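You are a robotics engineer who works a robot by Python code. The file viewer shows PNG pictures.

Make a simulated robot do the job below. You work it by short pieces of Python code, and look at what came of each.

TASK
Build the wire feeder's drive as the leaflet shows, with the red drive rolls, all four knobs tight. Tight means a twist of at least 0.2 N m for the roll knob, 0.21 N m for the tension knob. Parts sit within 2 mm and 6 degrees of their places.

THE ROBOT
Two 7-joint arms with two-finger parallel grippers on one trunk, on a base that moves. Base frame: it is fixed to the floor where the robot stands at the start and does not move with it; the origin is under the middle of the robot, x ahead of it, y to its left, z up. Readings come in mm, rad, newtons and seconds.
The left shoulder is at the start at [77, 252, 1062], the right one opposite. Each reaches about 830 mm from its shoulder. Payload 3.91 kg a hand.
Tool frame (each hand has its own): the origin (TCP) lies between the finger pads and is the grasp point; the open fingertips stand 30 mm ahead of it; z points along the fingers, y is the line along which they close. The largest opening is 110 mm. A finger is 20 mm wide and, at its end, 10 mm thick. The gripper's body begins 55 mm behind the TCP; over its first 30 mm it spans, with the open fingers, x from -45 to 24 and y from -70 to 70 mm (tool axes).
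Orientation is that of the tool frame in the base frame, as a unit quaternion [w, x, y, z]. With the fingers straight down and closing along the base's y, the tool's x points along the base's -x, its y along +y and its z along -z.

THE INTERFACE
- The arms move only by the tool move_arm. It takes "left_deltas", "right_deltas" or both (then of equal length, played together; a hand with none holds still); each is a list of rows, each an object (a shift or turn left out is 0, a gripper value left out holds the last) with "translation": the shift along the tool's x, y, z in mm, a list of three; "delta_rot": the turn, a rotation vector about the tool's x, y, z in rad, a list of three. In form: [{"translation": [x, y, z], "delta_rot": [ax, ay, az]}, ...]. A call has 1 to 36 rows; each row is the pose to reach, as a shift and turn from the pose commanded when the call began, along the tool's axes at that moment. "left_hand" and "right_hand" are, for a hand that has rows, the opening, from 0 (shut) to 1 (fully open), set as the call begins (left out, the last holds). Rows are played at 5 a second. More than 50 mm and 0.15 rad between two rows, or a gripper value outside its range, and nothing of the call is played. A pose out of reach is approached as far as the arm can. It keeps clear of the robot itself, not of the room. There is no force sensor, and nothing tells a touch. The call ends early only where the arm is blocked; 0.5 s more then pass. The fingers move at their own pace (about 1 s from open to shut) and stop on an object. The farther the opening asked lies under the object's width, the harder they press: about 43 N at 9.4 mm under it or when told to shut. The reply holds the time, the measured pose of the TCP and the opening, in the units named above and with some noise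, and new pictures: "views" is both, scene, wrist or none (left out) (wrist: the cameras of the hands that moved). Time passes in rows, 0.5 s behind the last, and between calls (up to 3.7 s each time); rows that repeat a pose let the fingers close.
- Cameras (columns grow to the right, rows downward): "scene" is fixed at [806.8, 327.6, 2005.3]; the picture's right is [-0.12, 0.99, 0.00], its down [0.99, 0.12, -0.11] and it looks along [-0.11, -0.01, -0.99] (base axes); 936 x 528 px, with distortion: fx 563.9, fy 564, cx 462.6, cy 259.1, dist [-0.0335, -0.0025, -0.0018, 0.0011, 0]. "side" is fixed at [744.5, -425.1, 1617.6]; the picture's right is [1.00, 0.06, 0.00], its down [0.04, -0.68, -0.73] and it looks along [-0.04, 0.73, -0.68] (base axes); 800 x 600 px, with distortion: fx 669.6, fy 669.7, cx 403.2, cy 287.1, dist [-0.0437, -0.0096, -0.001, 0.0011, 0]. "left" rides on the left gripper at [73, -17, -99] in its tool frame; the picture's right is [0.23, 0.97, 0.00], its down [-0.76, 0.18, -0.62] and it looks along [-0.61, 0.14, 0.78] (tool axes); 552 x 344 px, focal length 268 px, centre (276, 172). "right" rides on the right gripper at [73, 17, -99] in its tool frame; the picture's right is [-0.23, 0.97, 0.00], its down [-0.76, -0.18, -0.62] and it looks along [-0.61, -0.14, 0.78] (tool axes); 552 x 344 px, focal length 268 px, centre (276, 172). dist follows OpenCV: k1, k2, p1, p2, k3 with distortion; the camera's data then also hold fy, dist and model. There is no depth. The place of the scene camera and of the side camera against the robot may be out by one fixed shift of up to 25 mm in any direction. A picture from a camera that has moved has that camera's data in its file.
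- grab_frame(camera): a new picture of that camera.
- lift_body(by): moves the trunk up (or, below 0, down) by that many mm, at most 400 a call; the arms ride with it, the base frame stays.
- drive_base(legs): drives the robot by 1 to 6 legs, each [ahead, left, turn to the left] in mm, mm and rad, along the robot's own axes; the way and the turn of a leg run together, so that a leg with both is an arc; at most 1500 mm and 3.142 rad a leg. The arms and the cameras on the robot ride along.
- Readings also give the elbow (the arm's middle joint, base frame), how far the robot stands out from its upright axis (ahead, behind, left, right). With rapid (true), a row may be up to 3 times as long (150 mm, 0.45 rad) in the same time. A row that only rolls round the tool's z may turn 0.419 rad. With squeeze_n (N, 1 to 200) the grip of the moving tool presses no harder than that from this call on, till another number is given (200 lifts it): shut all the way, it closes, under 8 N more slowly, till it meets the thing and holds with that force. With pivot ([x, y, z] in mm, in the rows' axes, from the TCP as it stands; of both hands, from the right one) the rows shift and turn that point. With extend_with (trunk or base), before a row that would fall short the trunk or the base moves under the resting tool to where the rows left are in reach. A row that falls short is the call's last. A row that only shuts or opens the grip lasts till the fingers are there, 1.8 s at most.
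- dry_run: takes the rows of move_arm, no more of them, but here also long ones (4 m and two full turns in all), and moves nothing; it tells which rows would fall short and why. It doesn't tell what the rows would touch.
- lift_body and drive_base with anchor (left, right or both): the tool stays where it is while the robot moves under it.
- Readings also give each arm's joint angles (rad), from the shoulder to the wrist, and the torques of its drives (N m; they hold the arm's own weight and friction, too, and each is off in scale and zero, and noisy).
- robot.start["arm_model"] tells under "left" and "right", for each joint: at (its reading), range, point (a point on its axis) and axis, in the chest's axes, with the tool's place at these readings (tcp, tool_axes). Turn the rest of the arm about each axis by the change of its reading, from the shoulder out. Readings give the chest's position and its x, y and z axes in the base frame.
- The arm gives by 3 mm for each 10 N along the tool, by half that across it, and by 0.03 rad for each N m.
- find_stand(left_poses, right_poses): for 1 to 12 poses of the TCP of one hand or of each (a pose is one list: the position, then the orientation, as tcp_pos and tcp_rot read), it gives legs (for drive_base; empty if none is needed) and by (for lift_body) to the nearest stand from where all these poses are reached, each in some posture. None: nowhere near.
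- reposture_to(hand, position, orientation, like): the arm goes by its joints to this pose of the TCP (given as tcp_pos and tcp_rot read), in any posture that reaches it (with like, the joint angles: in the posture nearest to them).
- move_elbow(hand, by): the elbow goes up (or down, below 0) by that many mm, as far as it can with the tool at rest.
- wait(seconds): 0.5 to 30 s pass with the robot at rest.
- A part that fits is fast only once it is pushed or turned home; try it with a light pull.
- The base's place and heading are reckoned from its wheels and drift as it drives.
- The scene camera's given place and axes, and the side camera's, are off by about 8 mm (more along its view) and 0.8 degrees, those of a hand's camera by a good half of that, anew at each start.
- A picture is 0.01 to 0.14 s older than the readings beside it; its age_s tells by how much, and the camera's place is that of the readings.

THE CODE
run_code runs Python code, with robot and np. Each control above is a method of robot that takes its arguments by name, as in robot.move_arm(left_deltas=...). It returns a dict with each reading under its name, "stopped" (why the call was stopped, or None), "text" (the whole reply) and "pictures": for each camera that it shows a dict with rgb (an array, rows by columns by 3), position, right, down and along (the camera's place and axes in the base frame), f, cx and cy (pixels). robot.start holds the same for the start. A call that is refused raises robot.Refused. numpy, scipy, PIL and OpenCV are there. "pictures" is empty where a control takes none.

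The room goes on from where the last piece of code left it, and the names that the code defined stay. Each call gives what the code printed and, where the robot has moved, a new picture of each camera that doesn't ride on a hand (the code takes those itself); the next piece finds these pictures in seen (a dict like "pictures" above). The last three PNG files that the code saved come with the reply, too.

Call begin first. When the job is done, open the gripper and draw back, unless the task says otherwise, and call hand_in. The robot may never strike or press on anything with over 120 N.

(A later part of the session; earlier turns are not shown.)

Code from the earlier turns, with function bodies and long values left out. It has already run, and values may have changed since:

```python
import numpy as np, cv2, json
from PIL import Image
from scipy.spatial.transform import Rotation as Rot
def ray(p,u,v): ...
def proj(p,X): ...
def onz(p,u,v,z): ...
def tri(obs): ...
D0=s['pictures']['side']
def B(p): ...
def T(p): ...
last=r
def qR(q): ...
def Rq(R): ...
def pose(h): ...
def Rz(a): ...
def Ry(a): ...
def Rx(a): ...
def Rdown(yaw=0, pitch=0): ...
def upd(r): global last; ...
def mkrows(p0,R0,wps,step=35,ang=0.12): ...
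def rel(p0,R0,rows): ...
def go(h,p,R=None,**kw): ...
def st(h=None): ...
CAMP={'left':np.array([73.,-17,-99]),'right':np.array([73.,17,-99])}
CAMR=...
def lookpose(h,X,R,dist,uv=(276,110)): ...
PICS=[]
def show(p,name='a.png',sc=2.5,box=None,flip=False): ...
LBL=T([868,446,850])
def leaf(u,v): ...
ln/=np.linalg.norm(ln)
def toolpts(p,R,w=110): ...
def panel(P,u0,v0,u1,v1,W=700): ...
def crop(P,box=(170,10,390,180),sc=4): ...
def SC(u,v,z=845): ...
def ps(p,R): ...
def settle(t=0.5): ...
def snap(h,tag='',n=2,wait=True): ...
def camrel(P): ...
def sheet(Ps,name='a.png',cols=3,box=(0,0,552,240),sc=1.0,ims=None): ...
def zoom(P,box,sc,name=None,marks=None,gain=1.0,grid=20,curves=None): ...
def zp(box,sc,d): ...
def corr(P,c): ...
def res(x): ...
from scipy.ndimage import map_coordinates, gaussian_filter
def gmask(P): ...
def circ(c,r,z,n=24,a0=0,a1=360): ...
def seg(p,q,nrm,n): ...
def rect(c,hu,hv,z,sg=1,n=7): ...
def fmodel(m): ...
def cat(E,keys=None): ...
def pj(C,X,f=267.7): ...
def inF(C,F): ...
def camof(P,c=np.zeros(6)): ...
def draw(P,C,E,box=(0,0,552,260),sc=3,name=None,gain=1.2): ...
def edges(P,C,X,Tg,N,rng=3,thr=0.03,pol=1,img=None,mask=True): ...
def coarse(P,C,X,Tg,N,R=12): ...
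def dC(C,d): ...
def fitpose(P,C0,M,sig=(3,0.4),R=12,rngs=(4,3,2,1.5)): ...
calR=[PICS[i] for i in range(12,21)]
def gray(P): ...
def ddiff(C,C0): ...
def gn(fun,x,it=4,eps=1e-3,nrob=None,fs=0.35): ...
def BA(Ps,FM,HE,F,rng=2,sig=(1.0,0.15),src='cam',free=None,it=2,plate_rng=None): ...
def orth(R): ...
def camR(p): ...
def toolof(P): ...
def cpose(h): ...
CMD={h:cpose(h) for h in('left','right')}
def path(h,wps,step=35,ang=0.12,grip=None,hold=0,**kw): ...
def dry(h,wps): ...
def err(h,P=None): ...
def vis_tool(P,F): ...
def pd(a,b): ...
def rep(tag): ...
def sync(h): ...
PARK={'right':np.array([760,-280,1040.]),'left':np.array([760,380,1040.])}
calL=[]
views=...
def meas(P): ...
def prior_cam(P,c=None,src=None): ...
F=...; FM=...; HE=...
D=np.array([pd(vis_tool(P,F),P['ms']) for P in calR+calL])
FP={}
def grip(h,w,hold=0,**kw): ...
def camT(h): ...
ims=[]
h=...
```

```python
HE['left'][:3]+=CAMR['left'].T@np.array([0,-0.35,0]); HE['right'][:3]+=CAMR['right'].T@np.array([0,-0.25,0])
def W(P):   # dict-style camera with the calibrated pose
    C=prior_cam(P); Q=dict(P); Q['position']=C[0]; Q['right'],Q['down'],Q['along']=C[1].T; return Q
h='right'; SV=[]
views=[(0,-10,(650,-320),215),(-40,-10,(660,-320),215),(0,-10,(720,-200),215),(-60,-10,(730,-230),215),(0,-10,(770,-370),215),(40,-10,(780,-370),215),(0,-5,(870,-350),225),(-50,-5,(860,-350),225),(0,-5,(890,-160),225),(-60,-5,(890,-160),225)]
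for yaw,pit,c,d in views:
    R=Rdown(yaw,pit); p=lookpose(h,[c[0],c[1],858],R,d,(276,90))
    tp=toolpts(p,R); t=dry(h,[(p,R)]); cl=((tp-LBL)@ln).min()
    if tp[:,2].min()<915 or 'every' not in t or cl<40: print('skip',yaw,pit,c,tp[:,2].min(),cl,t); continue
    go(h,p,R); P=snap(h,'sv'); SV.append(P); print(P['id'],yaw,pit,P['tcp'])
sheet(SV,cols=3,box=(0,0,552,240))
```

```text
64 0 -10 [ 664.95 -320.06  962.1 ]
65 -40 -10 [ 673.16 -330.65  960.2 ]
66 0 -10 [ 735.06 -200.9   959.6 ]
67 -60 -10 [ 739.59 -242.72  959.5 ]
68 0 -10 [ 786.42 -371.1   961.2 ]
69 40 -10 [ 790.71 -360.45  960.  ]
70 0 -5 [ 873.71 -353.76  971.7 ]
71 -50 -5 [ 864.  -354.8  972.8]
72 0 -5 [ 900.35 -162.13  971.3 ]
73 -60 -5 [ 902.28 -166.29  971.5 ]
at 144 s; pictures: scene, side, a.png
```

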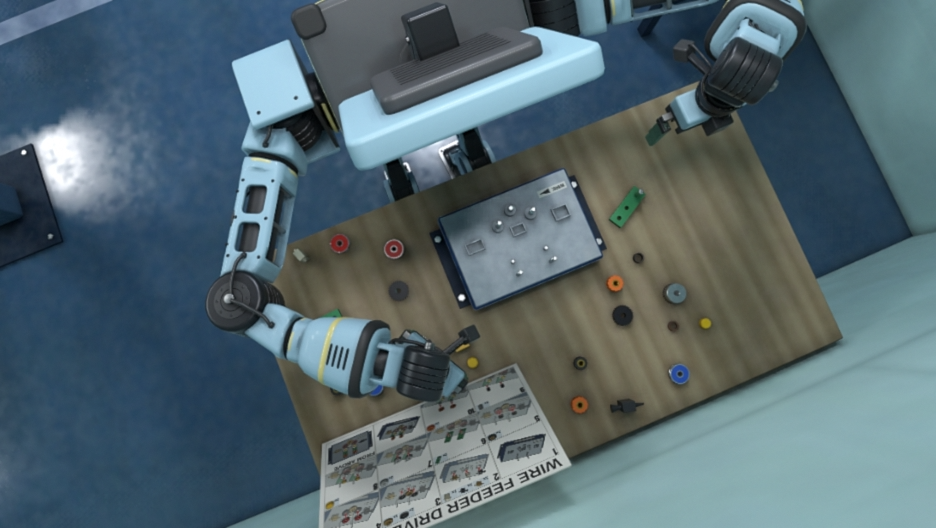

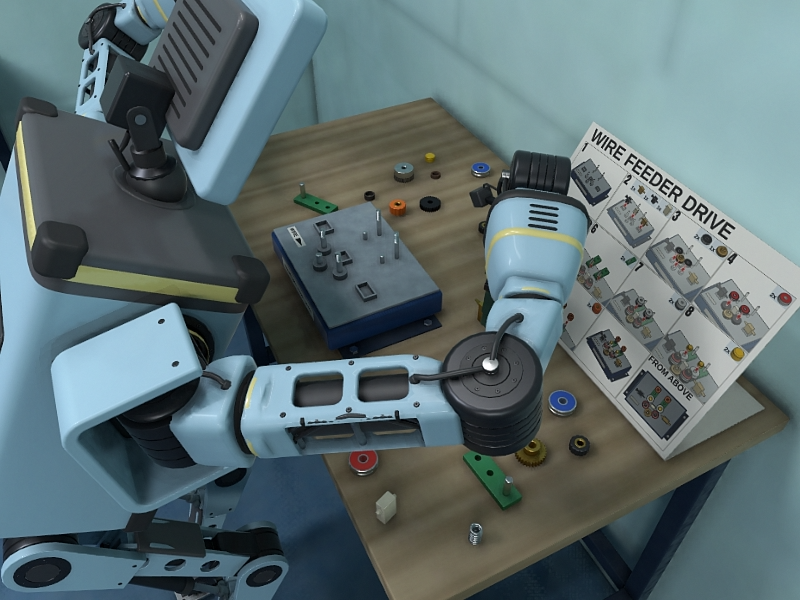

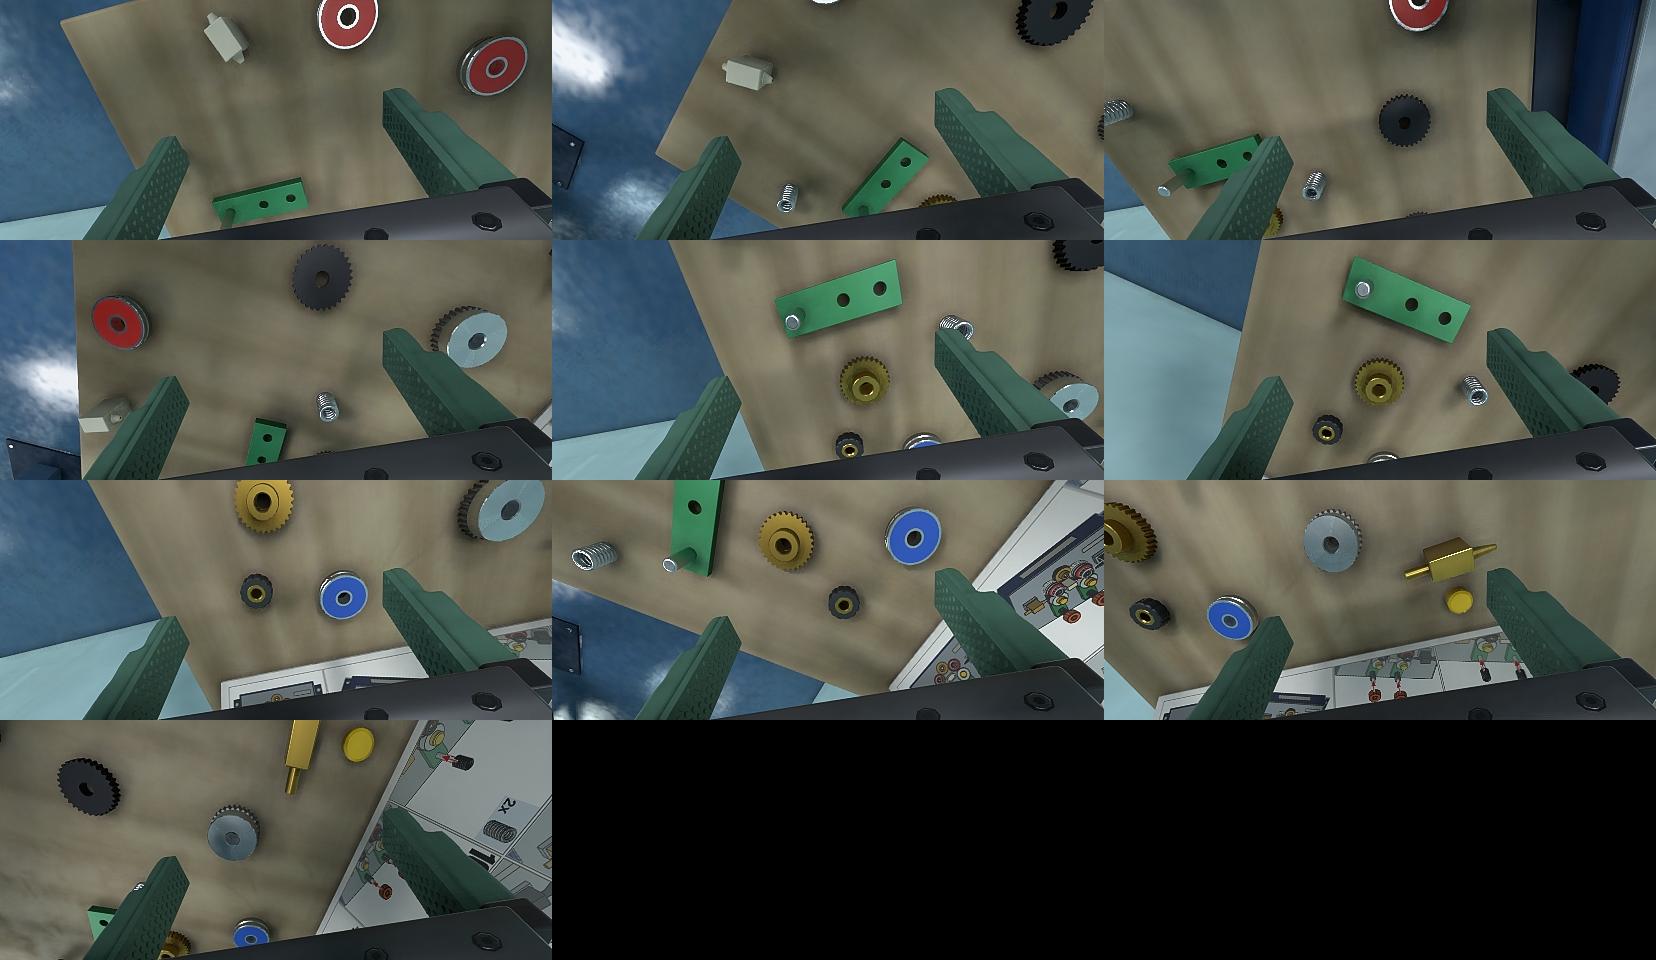

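```python
def greenarm(P):
    a=P['rgb'].astype(int); m=((a[...,1]>a[...,0]*1.5)&(a[...,1]>a[...,2]*1.2)&gmask(P)).astype(np.uint8)
    return m
holes={64:[(263,204),(290,198)],65:[(885-552,184),(905-552,162)],66:[(1221-1104,163),(1247-1104,156)],67:[(262,460-240),(267,438-240)],68:[(843-552,60),(880-552,48)],69:[(1411-1104,64),(1445-1104,78)],71:[(694-552,27)]}
for i,hs in holes.items(): print(i,[onz(W(PICS[i]),u,v,860) for u,v in hs], PICS[i]['read']['right_elbow'], PICS[i]['read']['right_joint angles'])
print('start',[SC(u,v,860) for u,v in((336.7,300.5),(349.5,297))],[T(onz(D0,u,v,860)) for u,v in((451,457),(444,441))],[T(onz(seen['side'],u,v,860)) for u,v in((490,473),(477,459))])
print('ref red1',SC(339.5,243,864),T(onz(D0,363,458,864)),onz(W(PICS[64]),348,16,864))
a=zoom(D0,(330,380,620,570),4,grid=0);b=zoom(seen['side'],(330,380,620,570),4,grid=0); Image.fromarray(np.vstack([a,b])).save('a.png')
```

```text
64 [array([ 754.78, -357.82,  860.  ]), array([ 753.  , -330.99,  860.  ])] [720.0, -244.4, 1088.5] [2.395, 1.363, -1.527, 2.351, -1.175, 1.833, -2.101]
65 [array([ 754.07, -357.59,  860.  ]), array([ 752.23, -330.72,  860.  ])] [699.9, -261.2, 1081.2] [2.393, 1.447, -1.543, 2.314, -1.176, 1.751, -1.527]
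66 [array([ 754.43, -355.33,  860.  ]), array([ 752.78, -329.  ,  860.  ])] [795.0, -111.4, 1120.0] [2.396, 0.897, -1.593, 2.133, -1.171, 1.695, -1.888]
67 [array([ 755.87, -355.84,  860.  ]), array([ 753.2, -329.3,  860. ])] [766.2, -177.6, 1115.6] [2.461, 1.117, -1.658, 2.182, -1.189, 1.564, -1.021]
68 [array([ 756.18, -356.76,  860.  ]), array([ 753.97, -329.66,  860.  ])] [755.9, -198.5, 1096.9] [2.402, 1.196, -1.627, 1.864, -1.312, 1.854, -2.445]
69 [array([ 755.87, -357.51,  860.  ]), array([ 753.78, -330.24,  860.  ])] [765.8, -177.4, 1065.0] [2.126, 1.134, -1.286, 1.906, -1.461, 2.002, -3.007]
71 [array([ 756.34, -356.55,  860.  ])] [781.7, -154.0, 1082.9] [2.243, 1.037, -1.403, 1.628, -1.419, 1.826, -1.611]
start [array([ 730.94, -325.48,  860.  ]), array([ 734.11, -298.73,  860.  ])] [array([ 714.88, -316.79,  860.  ]), array([ 718.37, -290.86,  860.  ])] [array([ 748.66, -359.7 ,  860.  ]), array([ 744.14, -334.3 ,  860.  ])]
ref red1 [ 623.78 -277.54  864.  ] [ 609.38 -270.73  864.  ] [ 615.49 -264.68  864.  ]
at 144 s; pictures: a.png
```

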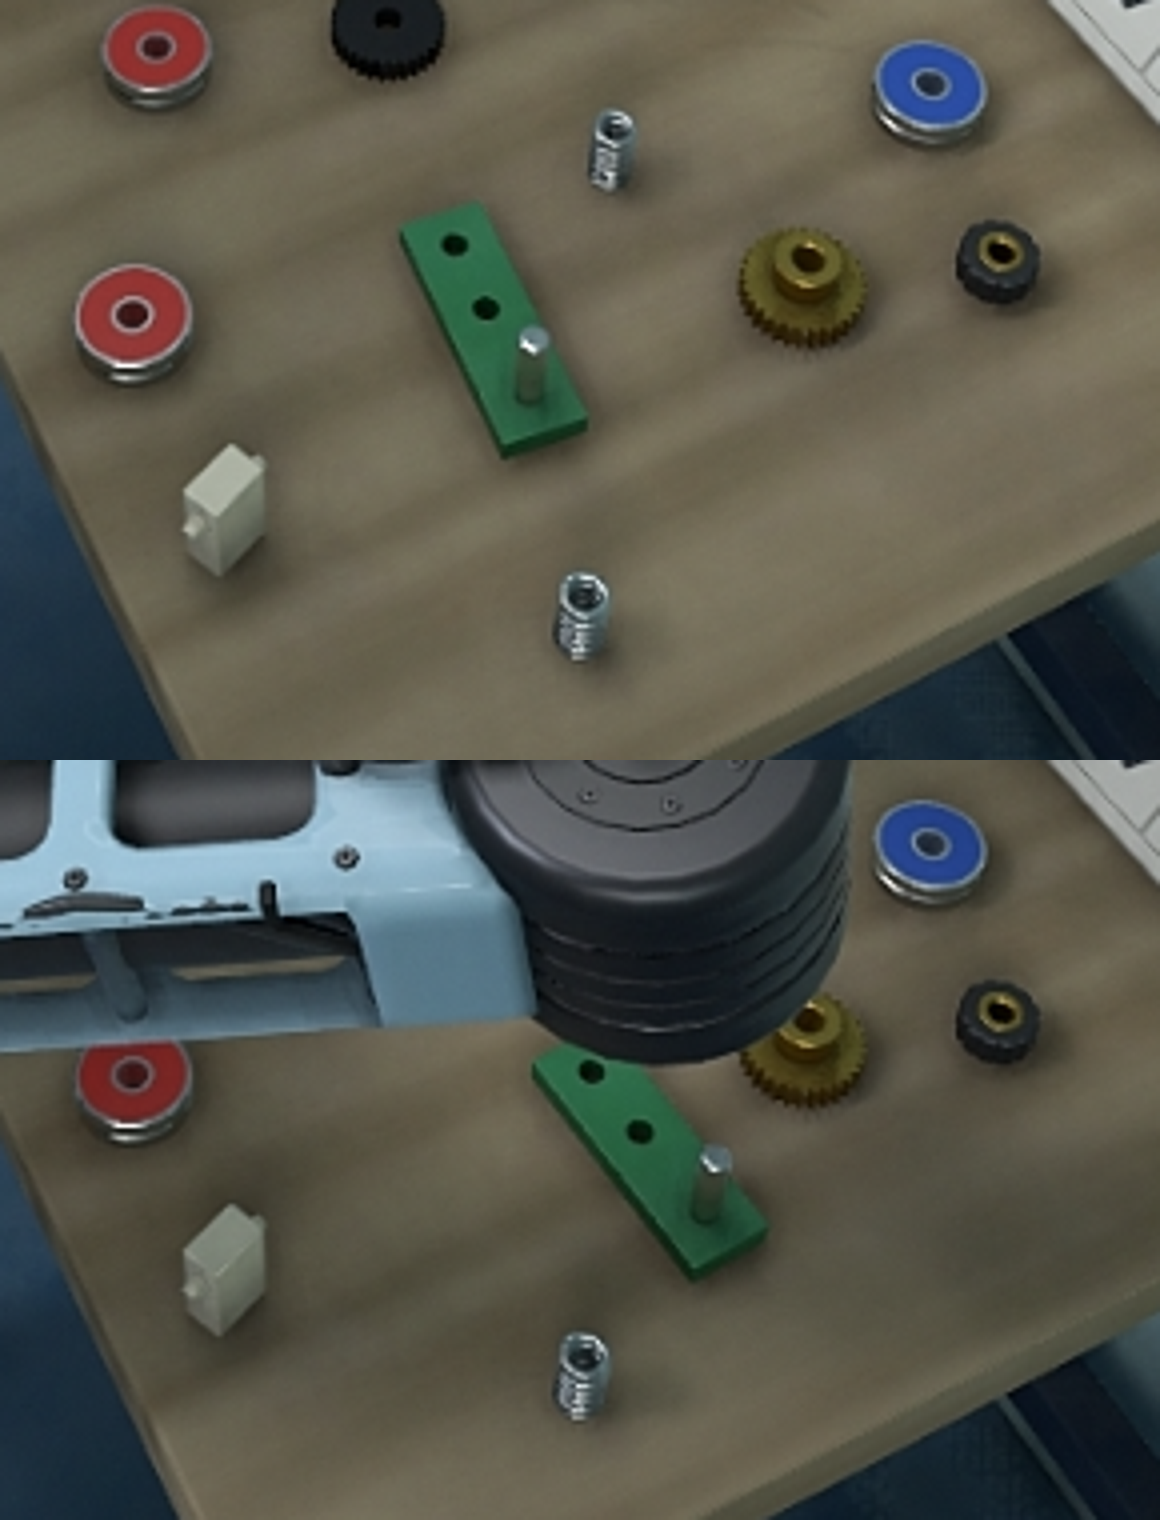

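```python
sheet([FP['right',110],FP['right',0],PICS[64],PICS[68]],cols=2,box=(0,0,552,240),sc=1.5)
for P in (FP['right',110],FP['right',0]): print(P['read']['time'], proj(W(P),[[722,-315,860],[755,-357,860]]))
zoom(PICS[64],(180,0,400,80),7,'b.png');
Image.fromarray(np.vstack([zoom(PICS[65],(150,40,250,110),8),zoom(PICS[67],(60,140,160,210),8)])).save('c.png')
```

```text
114.5 [[232.95  17.28]
 [203.69  64.06]]
119.6 [[232.94  17.28]
 [203.68  64.06]]
at 144 s; pictures: a.png, b.png, c.png
```

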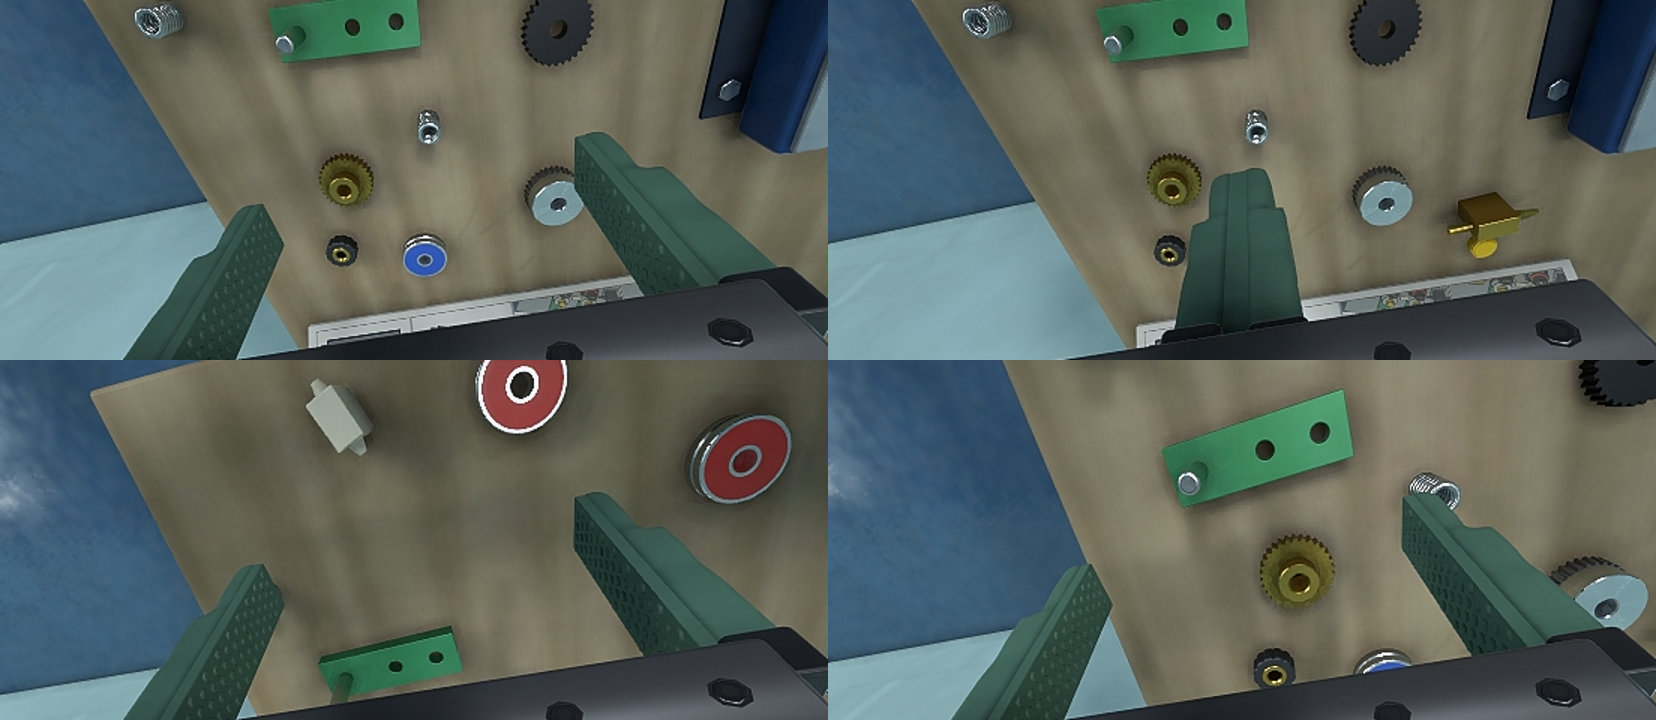

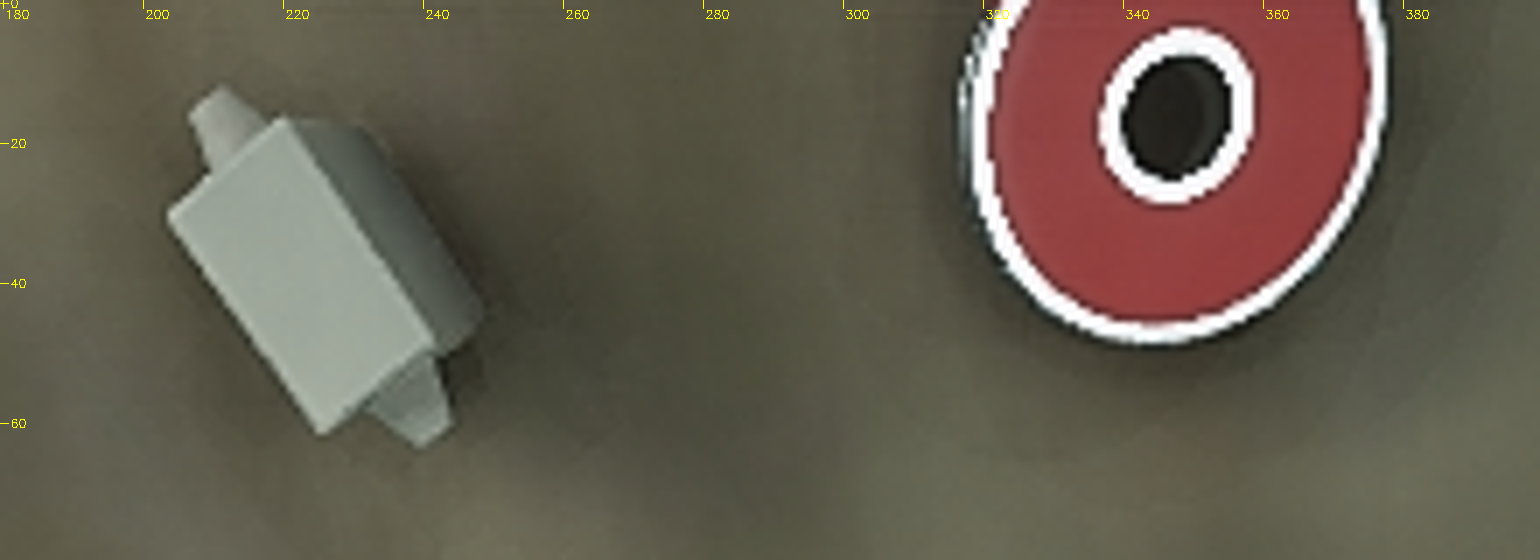

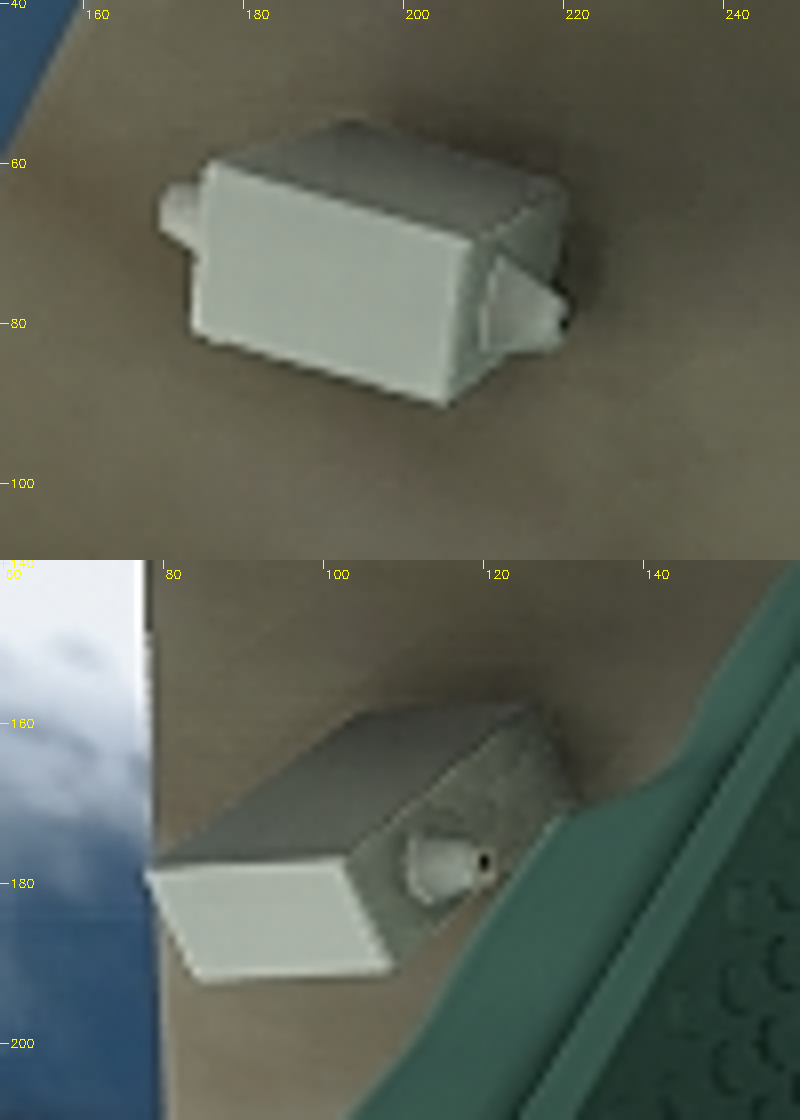

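```python
def tr(d): 
    X,e=tri([(W(PICS[i]),*uv) for i,uv in d.items()]); return X,e
wc={'A':{64:(220.3,16.3),65:(176,59.8),67:(77.7,178.3)},'B':{64:(241.3,49),65:(208.4,69.6),67:(102.3,176.8)},'C':{64:(225.3,61.7),65:(205.4,90.3),67:(108.7,190.5)},'D':{64:(203.3,30.3),65:(173.4,81),67:(84.3,192.4)},'A_':{64:(231.5,17.5),65:(193.5,54.3),67:(105,158.7)},'B_':{64:(248.5,45),65:(220,63),67:(125,157.3)},'tip':{64:(242,61.8),65:(220,79.6),67:(120,177.3)}}
WX={}
for k,d in wc.items(): WX[k],e=tr(d); print(k,WX[k],e)
def tile(items,name,cols=4,half=40,sc=5,gain=1.3):
    ims=[]
    for it in items:
        P=it[0]; c=proj(W(P),it[1])[0] if len(it[1])==3 else it[1]; x,y=int(c[0]),int(c[1])
        im=zoom(P,(x-half,y-half,x+half,y+half),sc,gain=gain,**(it[2] if len(it)>2 else {})); cv2.putText(im,str(P['id']),(im.shape[1]-50,im.shape[0]-8),0,0.6,(255,255,255),2); ims.append(im)
    while len(ims)%cols: ims.append(ims[0]*0)
    Image.fromarray(np.vstack([np.hstack(ims[i:i+cols]) for i in range(0,len(ims),cols)])).save(name)
p_=PICS
tile([(p_[64],(493,66)),(p_[67],(120,82)),(p_[66],(300,120)),(p_[67],(322,38)),(p_[73],(88,66)),(p_[68],(313,141)),(p_[70],(264,30)),(p_[71],(234,61)),(p_[67],(470,98)),(p_[70],(502,36)),(p_[72],(229,60)),(p_[73],(233,113))],'a.png',half=44)
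tile([(p_[70],(256,112)),(p_[71],(292,122)),(p_[72],(46,133)),(p_[69],(223,190)),(p_[71],(42,75)),(p_[69],(370,150)),(p_[67],(327,167)),(p_[66],(210,186)),(p_[72],(356,121)),(p_[73],(358,26))],'b.png',half=26,sc=8)
tile([(p_[72],(347,80)),(p_[73],(302,45)),(p_[68],(287,60)),(p_[69],(302,60))],'c.png',cols=2,half=68,sc=5)
```

```text
A [ 598.22 -343.25  885.14] [0.5, 0.5, 0.1]
B [ 617.96 -335.55  885.23] [1.1, 0.5, 0.5]
C [ 622.95 -348.08  884.89] [0.9, 0.4, 0.7]
D [ 602.98 -356.04  885.17] [0.5, 0.5, 0.1]
A_ [ 598.17 -343.31  847.82] [0.2, 0.4, 0.2]
B_ [ 617.7  -335.44  849.53] [1.1, 0.2, 0.9]
tip [ 626.35 -339.21  874.77] [0.6, 0.4, 0.1]
at 144 s; pictures: a.png, b.png, c.png
```

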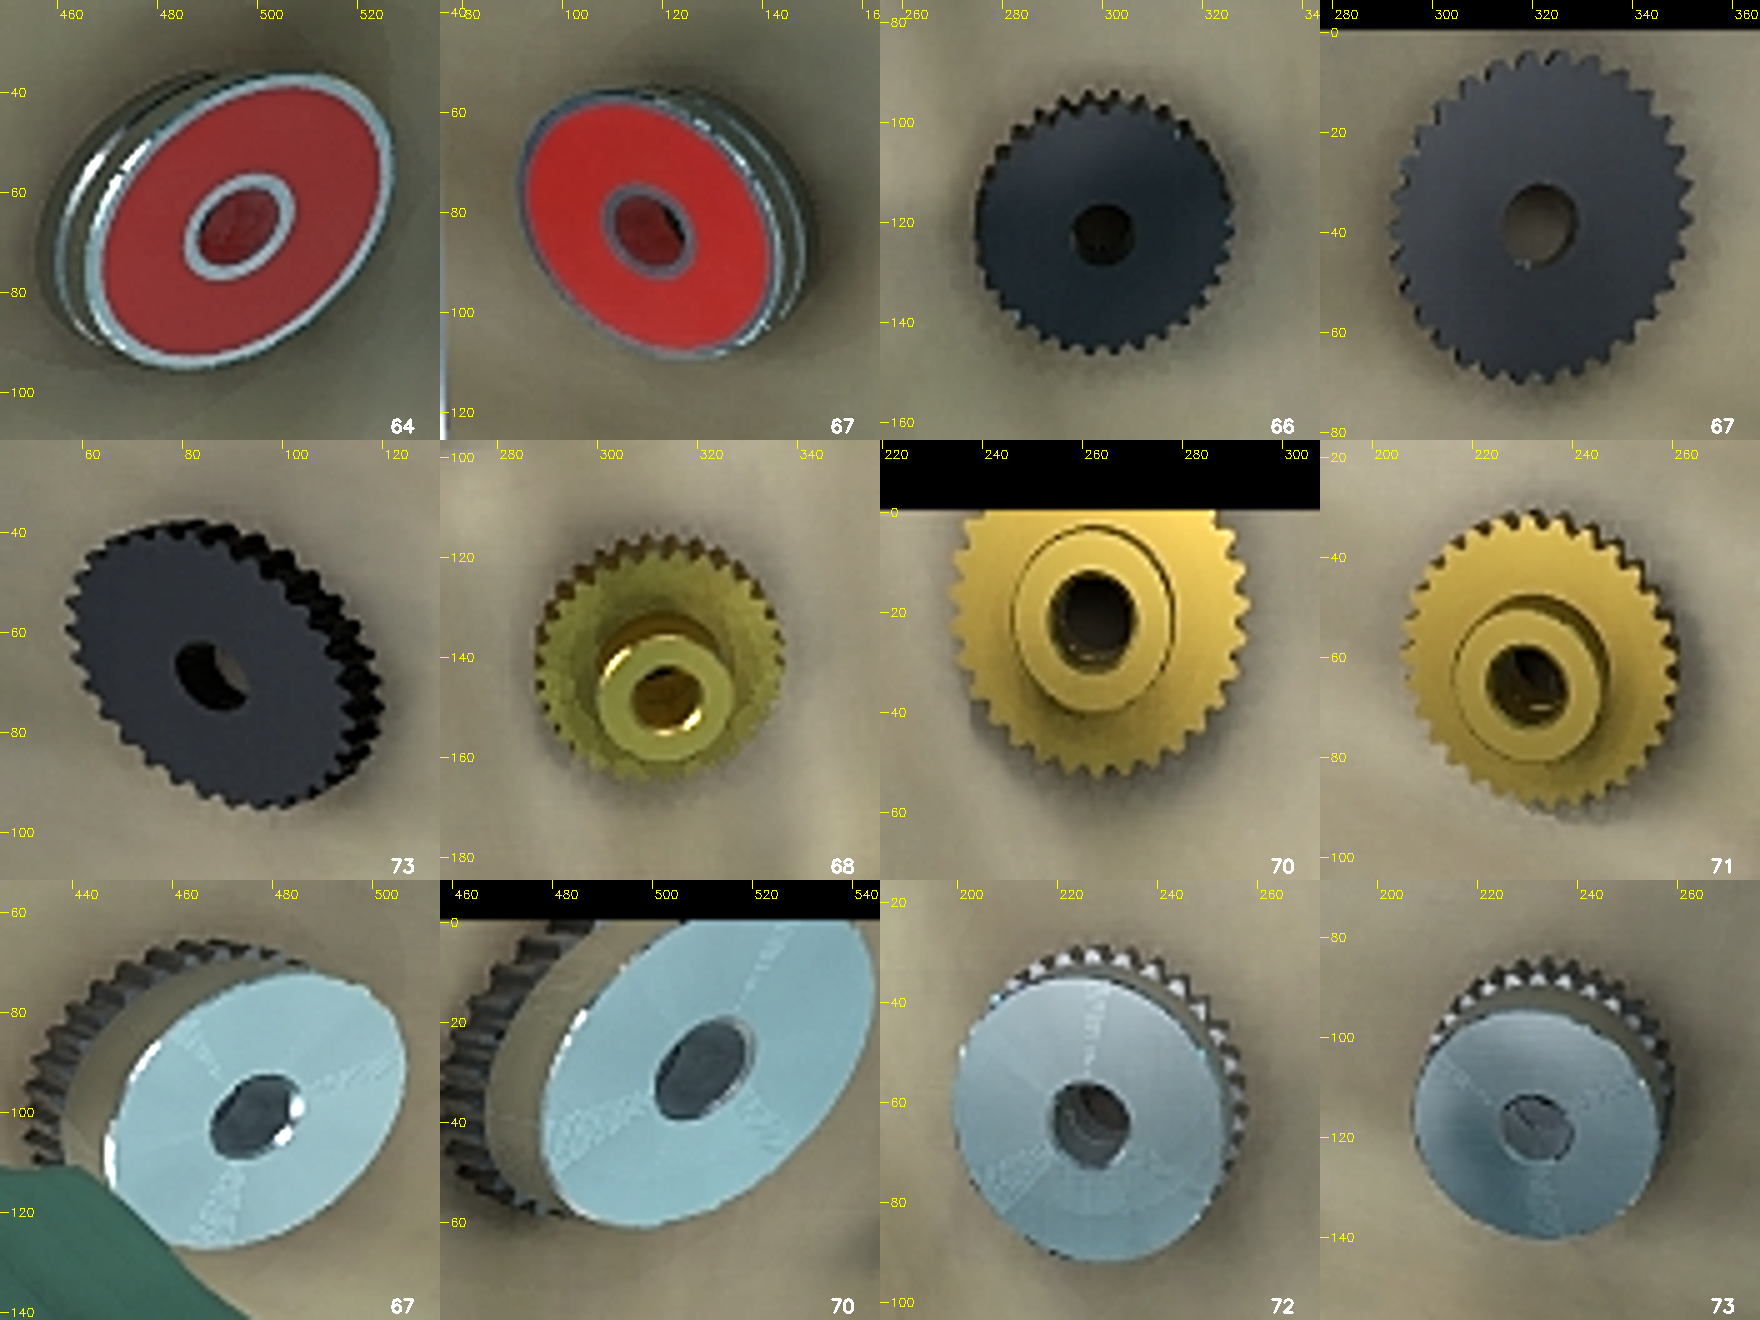

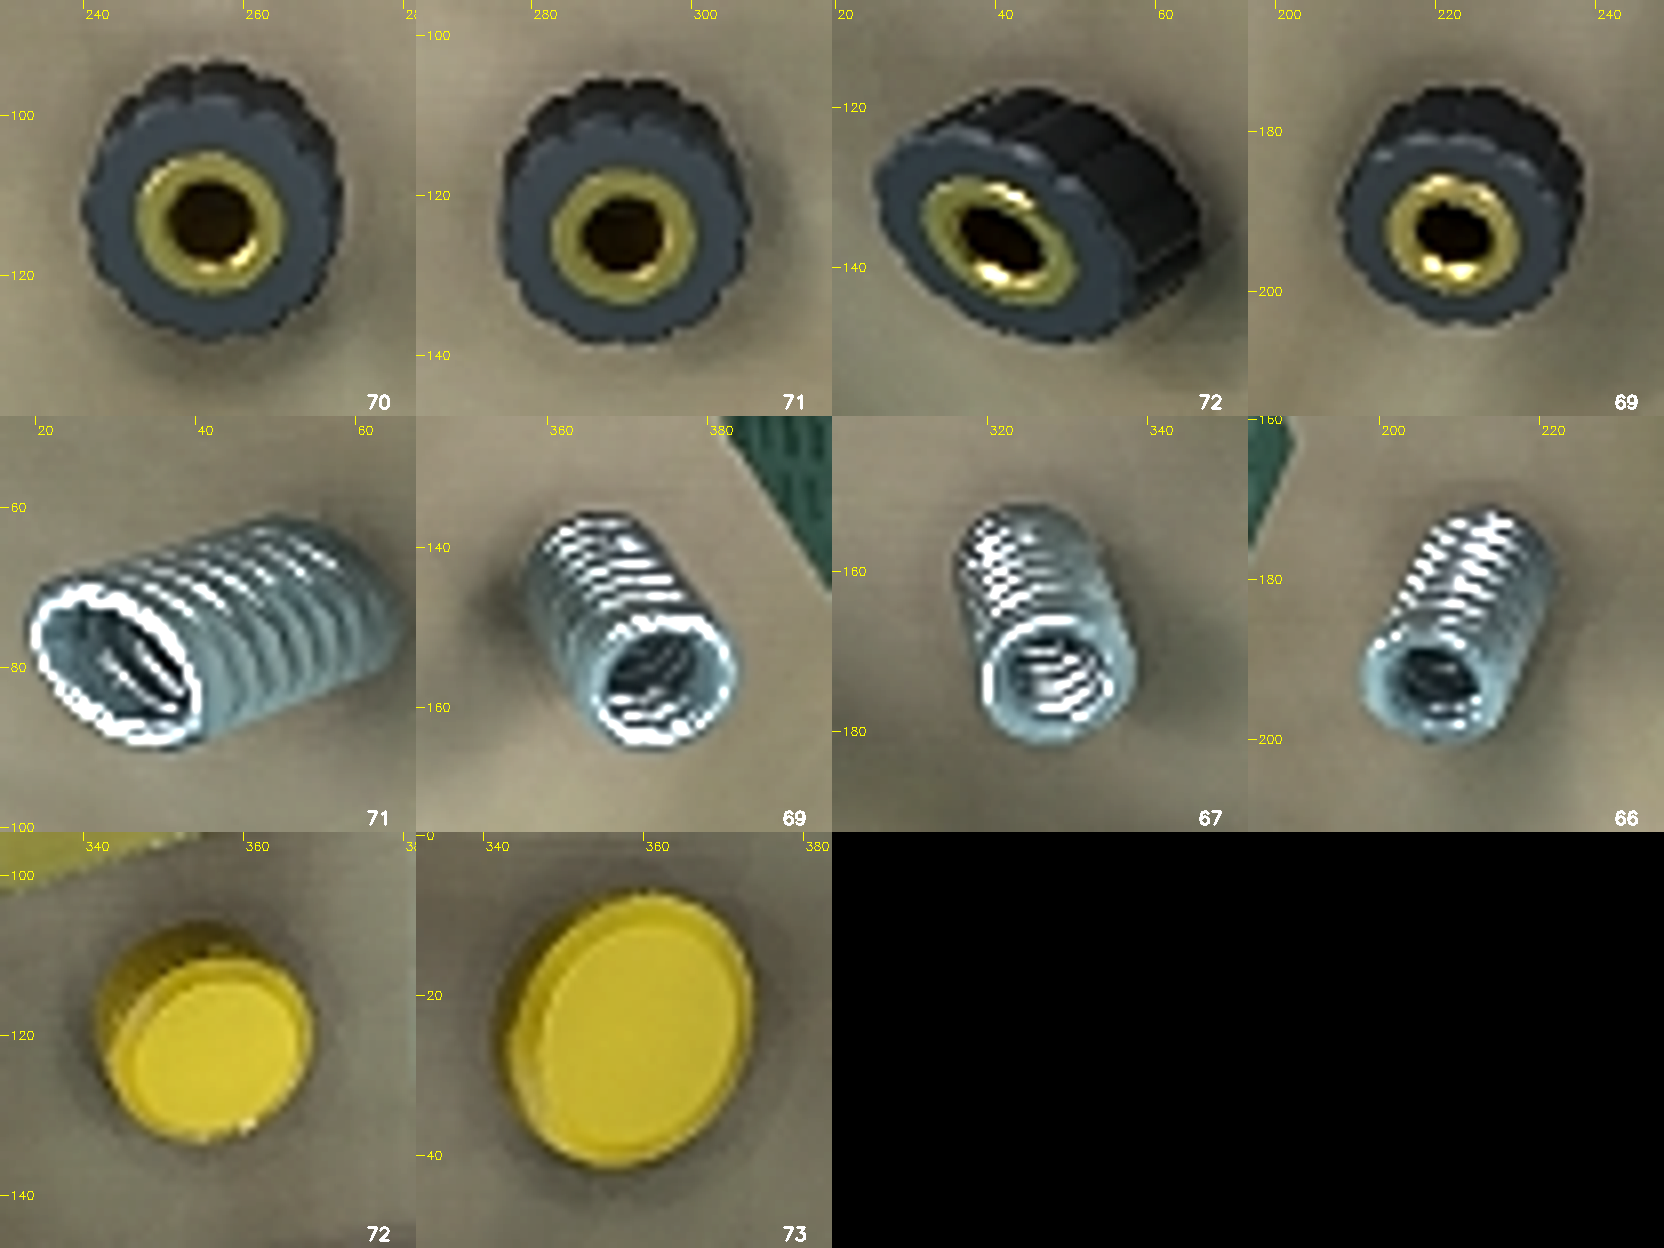

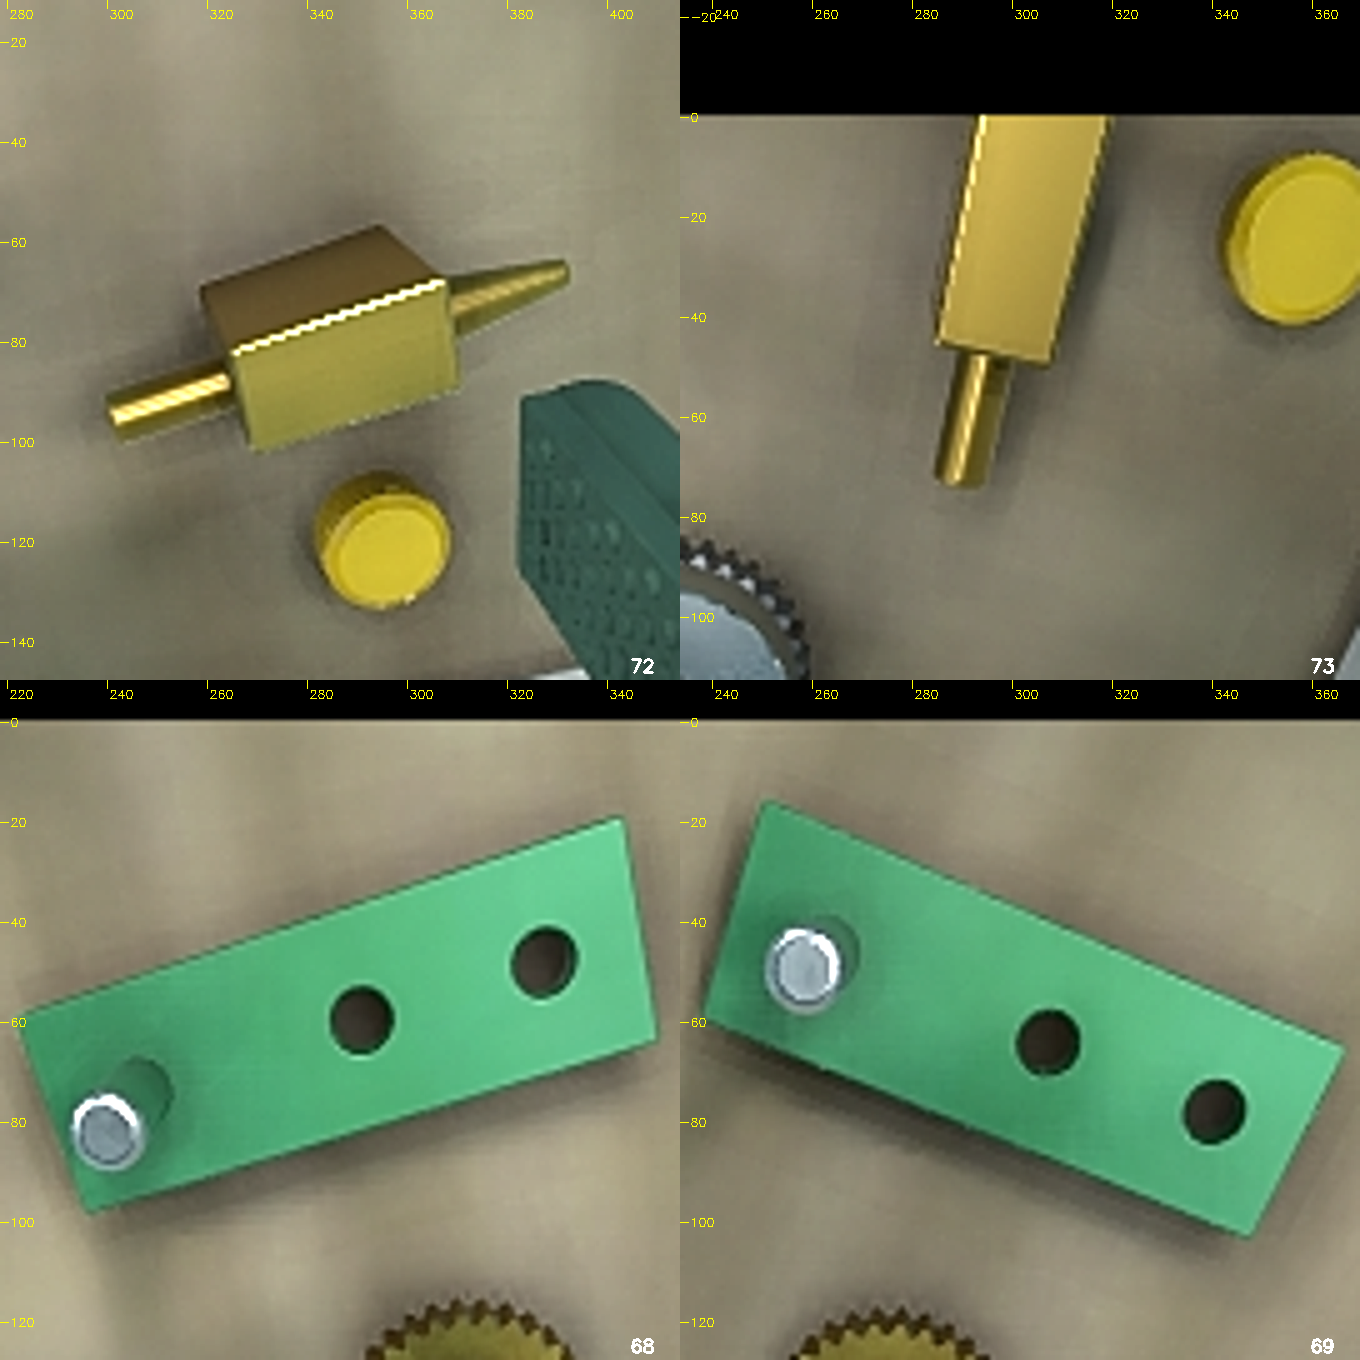

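```python
ZT=848.6
def rgbf(P):
    if 'rf' not in P: P['rf']=[gaussian_filter(np.sqrt(P['rgb'][...,k].astype(float)+4),0.5) for k in range(3)]
    return P['rf']
def edgesC(P,C,X,Tg,N,rng=3,thr=0.3,wv=None,mask=True):
    p=pj(C,X); t=pj(C,X+Tg*0.1)-p; t/=np.linalg.norm(t,axis=1)[:,None]+1e-9
    n=np.c_[t[:,1],-t[:,0]]; n*=np.sign(((pj(C,X+N*0.1)-p)*n).sum(1))[:,None]
    sN=np.arange(-rng-0.5,rng+0.51,0.25); D=[]
    for g in rgbf(P):
        prof=0
        for k in(-0.6,0,0.6):
            q=p[:,None,:]+sN[None,:,None]*n[:,None,:]+k*t[:,None,:]
            prof=prof+map_coordinates(g,[q[...,1],q[...,0]],order=1,mode='nearest')/3
        D.append(prof[:,:-4]-prof[:,4:])
    D=np.array(D); sd=sN[2:-2]
    d=np.linalg.norm(D,axis=0) if wv is None else (np.einsum('kij,k->ij',D,np.array(wv,float)) if np.ndim(wv)==1 else np.einsum('kij,ik->ij',D,wv))
    d=gaussian_filter(d,(0,1)); sc=d*np.exp(-0.5*(sd/(rng*0.9))**2)[None]
    ismax=np.zeros_like(d,bool); ismax[:,1:-1]=(d[:,1:-1]>=d[:,:-2])&(d[:,1:-1]>=d[:,2:])
    sc=np.where(ismax,sc,-1); i=np.clip(sc.argmax(1),1,len(sd)-2); j=np.arange(len(p))
    a,b,c=d[j,i-1],d[j,i],d[j,i+1]; off=sd[i]+0.25*np.clip(0.5*(a-c)/(a-2*b+c-1e-9),-1,1)
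    ok=(sc[j,i]>0)&(b>thr)&(p[:,0]>3)&(p[:,0]<548)&(p[:,1]>3)&(p[:,1]<340)
    if mask: ok&=gmask(P)[np.clip(p[:,1].astype(int),0,343),np.clip(p[:,0].astype(int),0,551)]
    return ok,p+off[:,None]*n,n,b
def stack(L): return [np.vstack([l[i] for l in L]) for i in range(3)]
def fitm(Ps,Cs,fn,x0,sig,rngs=(4,3,2,1.5),wv=None,camsig=0.0,mask=True,thr=0.3):
    x0=np.array(x0,float); nx=len(x0); x=np.r_[x0,np.zeros(3*len(Ps) if camsig else 0)]; sig=np.array(sig,float)
    cs=lambda x:[(C[0]+(x[nx+3*i:nx+3*i+3] if camsig else 0),C[1]) for i,C in enumerate(Cs)]
    for rng in rngs:
        M=fn(x[:nx]); O=[edgesC(P,C,*M[:3],rng,wv=wv,mask=mask,thr=thr) for P,C in zip(Ps,cs(x))]
        def f(x):
            X=fn(x[:nx])[0]
            return np.concatenate([((pj(C,X[ok])-q[ok])*n[ok]).sum(1) for C,(ok,q,n,b) in zip(cs(x),O)]+[(x[:nx]-x0)/sig*0.6,x[nx:]/(camsig or 1)*0.6])
        nr=int(sum(o[0].sum() for o in O)); x,r,cov=gn(f,x,3,nrob=nr)
    return x[:nx],float(np.round(np.median(np.abs(r[:nr])),2)) if nr else 9,nr
def circfit(obs,r0,wv=None,n=40):
    X,e=tr(obs); Ps=[PICS[i] for i in obs]
    x,e2,nr=fitm(Ps,[prior_cam(P) for P in Ps],lambda x:circ(x[:2],x[3],x[2],n),[*X,r0],[3,3,3,3],wv=wv,camsig=0.4,rngs=(2.5,2,1.5))
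    print('  ',x[:2],'h %.2f r %.2f'%(x[2]-ZT,x[3]),e2,nr,e); return x
o={64:(496,67),67:(117,83)}
print('red'); 
print(tr({64:(348,15.7),67:(117,83)}), onz(W(PICS[64]),496,67,863))
x=circfit({64:(348,15.7),67:(117,83)},18.5,wv=[1,-1,-1]); circfit({64:(348,15.7),67:(117,83)},5)
print('gear'); o={66:(300.3,122.3),67:(321.7,38.3),73:(85.6,69)}; circfit(o,5); circfit(o,21,wv=[-1,-.3,.5])
print('pinion'); o={68:(313.3,148),70:(262,21.6),71:(231,65.5)}; circfit(o,5); circfit(o,9.5)
print('press'); o={67:(476.4,101),70:(510,29),72:(226.5,64.7),73:(231.6,118)}; circfit(o,5); circfit(o,19.5,wv=[-.5,.3,1])
print('knob'); o={70:(255.7,113.3),71:(291.3,125),72:(40.7,136.5),69:(222.3,193)}; circfit(o,7.7,wv=[1,1,-1]); circfit(o,13.5,wv=[-1,0,1]); circfit(o,4.3,wv=[-1,-1,0])
print('spring2'); o={69:(374.7,156.5),67:(329,173.3),66:(207,193)}; circfit(o,7.7,wv=[0,.3,1]);circfit(o,5,wv=[-1,-1,-1])
print('cap'); o={72:(356.5,122.3),73:(359.7,25.4)}; circfit(o,11.5,wv=[1,1,-1])
print('arm pin'); o={68:(239.6,82.5),69:(258,49.5),66:(59.5,191),71:(117,85)}; circfit(o,3.5)
print('arm h1'); circfit({68:(290.8,59.5),69:(307,64),66:(117,163),71:(142,27),65:(333,184)},4.5,wv=[0,-1,0])
print('arm h2'); circfit({68:(327.3,48),69:(340.3,77.8),67:(267,198),65:(353,162)},4.5,wv=[0,-1,0])
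for uv in((221.6,58.5),(343,18.8),(350,63.5),(236,98.6)): print(onz(W(PICS[68]),*uv,858))
```

```text
red
(array([ 615.2 , -264.03,  861.62]), [0.4, 0.4]) [ 669.7  -166.06  863.  ]
   [ 615.66 -264.39] h 13.48 r 17.77 0.1 66 [0.4, 0.4]
   [ 615.57 -264.39] h 13.28 r 5.19 0.08 80 [0.4, 0.4]
gear
   [ 752.07 -189.73] h 8.77 r 5.25 0.11 116 [0.5, 0.5, 1.0]
   [ 751.99 -189.69] h 7.44 r 21.22 0.34 87 [0.5, 0.5, 1.0]
pinion
   [ 823.81 -351.64] h 21.45 r 5.55 0.25 119 [0.3, 1.0, 0.7]
   [ 824.23 -352.05] h 20.23 r 10.54 0.14 115 [0.3, 1.0, 0.7]
press
   [ 870.68 -193.88] h 22.61 r 5.54 0.26 155 [0.2, 0.3, 0.5, 0.3]
   [ 870.96 -193.84] h 23.00 r 19.54 0.21 141 [0.2, 0.3, 0.5, 0.3]
knob
   [ 886.57 -376.57] h 15.65 r 7.62 0.09 160 [0.9, 0.4, 0.3, 0.3]
   [ 886.59 -376.46] h 14.16 r 13.16 0.19 118 [0.9, 0.4, 0.3, 0.3]
   [ 886.51 -376.45] h 15.30 r 4.23 0.12 160 [0.9, 0.4, 0.3, 0.3]
spring2
   [ 792.1  -279.67] h 26.75 r 7.47 0.24 115 [0.1, 0.5, 0.5]
   [ 791.98 -279.44] h 26.96 r 5.33 0.24 115 [0.1, 0.5, 0.5]
cap
   [ 944.01 -106.17] h 11.01 r 10.51 0.13 79 [1.0, 1.2]
arm pin
   [ 758.23 -391.66] h 41.82 r 3.90 0.16 159 [1.0, 0.5, 0.7, 0.9]
arm h1
   [ 755.82 -357.19] h 9.33 r 4.56 0.09 160 [0.9, 0.7, 0.4, 0.4, 1.1]
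arm h2
   [ 753.8  -330.28] h 9.40 r 4.54 0.11 160 [0.9, 0.5, 0.2, 1.0]
[ 744.56 -406.53  858.  ]
[ 738.28 -317.21  858.  ]
[ 767.88 -315.03  858.  ]
[ 774.97 -404.48  858.  ]
at 144 s; pictures: none, as the robot has not moved
```

```python
h='right'
def FW(u,v,z=0): return Rz(F[3])@np.array([u,v,z],float)+F[:3]
go(h,[800,-200,1000],Rdown(0))
R=Rdown(21.5)
print(dry(h,[([610.5,-345.7,950],R),([610.5,-345.7,894],R)]))
print(dry(h,[([615,-264,950],Rdown(0)),([615,-264,880],Rdown(0))]))
print(dry(h,[(FW(0,0,110),Rdown(-90)),(FW(0,0,45),Rdown(-90))]))
print(last['text'])
```

```text
right hand would fall short: row 2, 3 (row 2: joint 4 at its end (1 is at the shoulder); short by 40.0 mm and 0.052 rad; the last pose is in reach with the trunk moved by -150.0 mm; with extend_with the robot looks for a place from which the rows are in reach)
right hand would fall short: row 2, 3 (row 2: joint 4 at its end (1 is at the shoulder); short by 40.0 mm and 0.0 rad; the last pose is in reach with the trunk moved by 150.0 mm; with extend_with the robot looks for a place from which the rows are in reach)
every row is in reach
time: 146.7
left_tcp_pos: [427.6, 673.1, 1103.1]
left_tcp_rot: [0.001, -0.247, 0.969, 0.001]
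left_gripper_width: 110.2
left_joint angles: [2.957, 1.279, -1.738, 2.056, 2.098, -1.998, 0.869]
left_joint torques: [8.59, -9.29, 6.44, -2.55, 0.14, -0.14, -0.1]
left_elbow: [165.1, 746.7, 1153.8]
right_tcp_pos: [804.8, 213.8, 1002.1]
right_tcp_rot: [0.004, -0.233, 0.972, 0.0]
right_gripper_width: 109.9
right_joint angles: [2.321, 0.822, -1.407, 1.941, -1.344, 1.801, -1.951]
right_joint torques: [24.1, -1.47, 9.58, -2.0, 0.03, 0.01, 0.01]
right_elbow: [802.4, -87.1, 1118.0]
right joints allow a turn about the tool's z of: [5.061, -1.047]
trunk travel left (down, up): [-322.0, 192.0]
robot x, y, heading: [293.0, 175.5, 0.505]
stands out: [515.0, 311.0, 632.0, 544.0]
chest position: [343.8, 204.0, 1074.9]
chest axes: [[0.7406, 0.4103, -0.5321], [-0.4846, 0.8747, 0.0], [0.4655, 0.2578, 0.8467]]
at 147 s; pictures: scene, side
```

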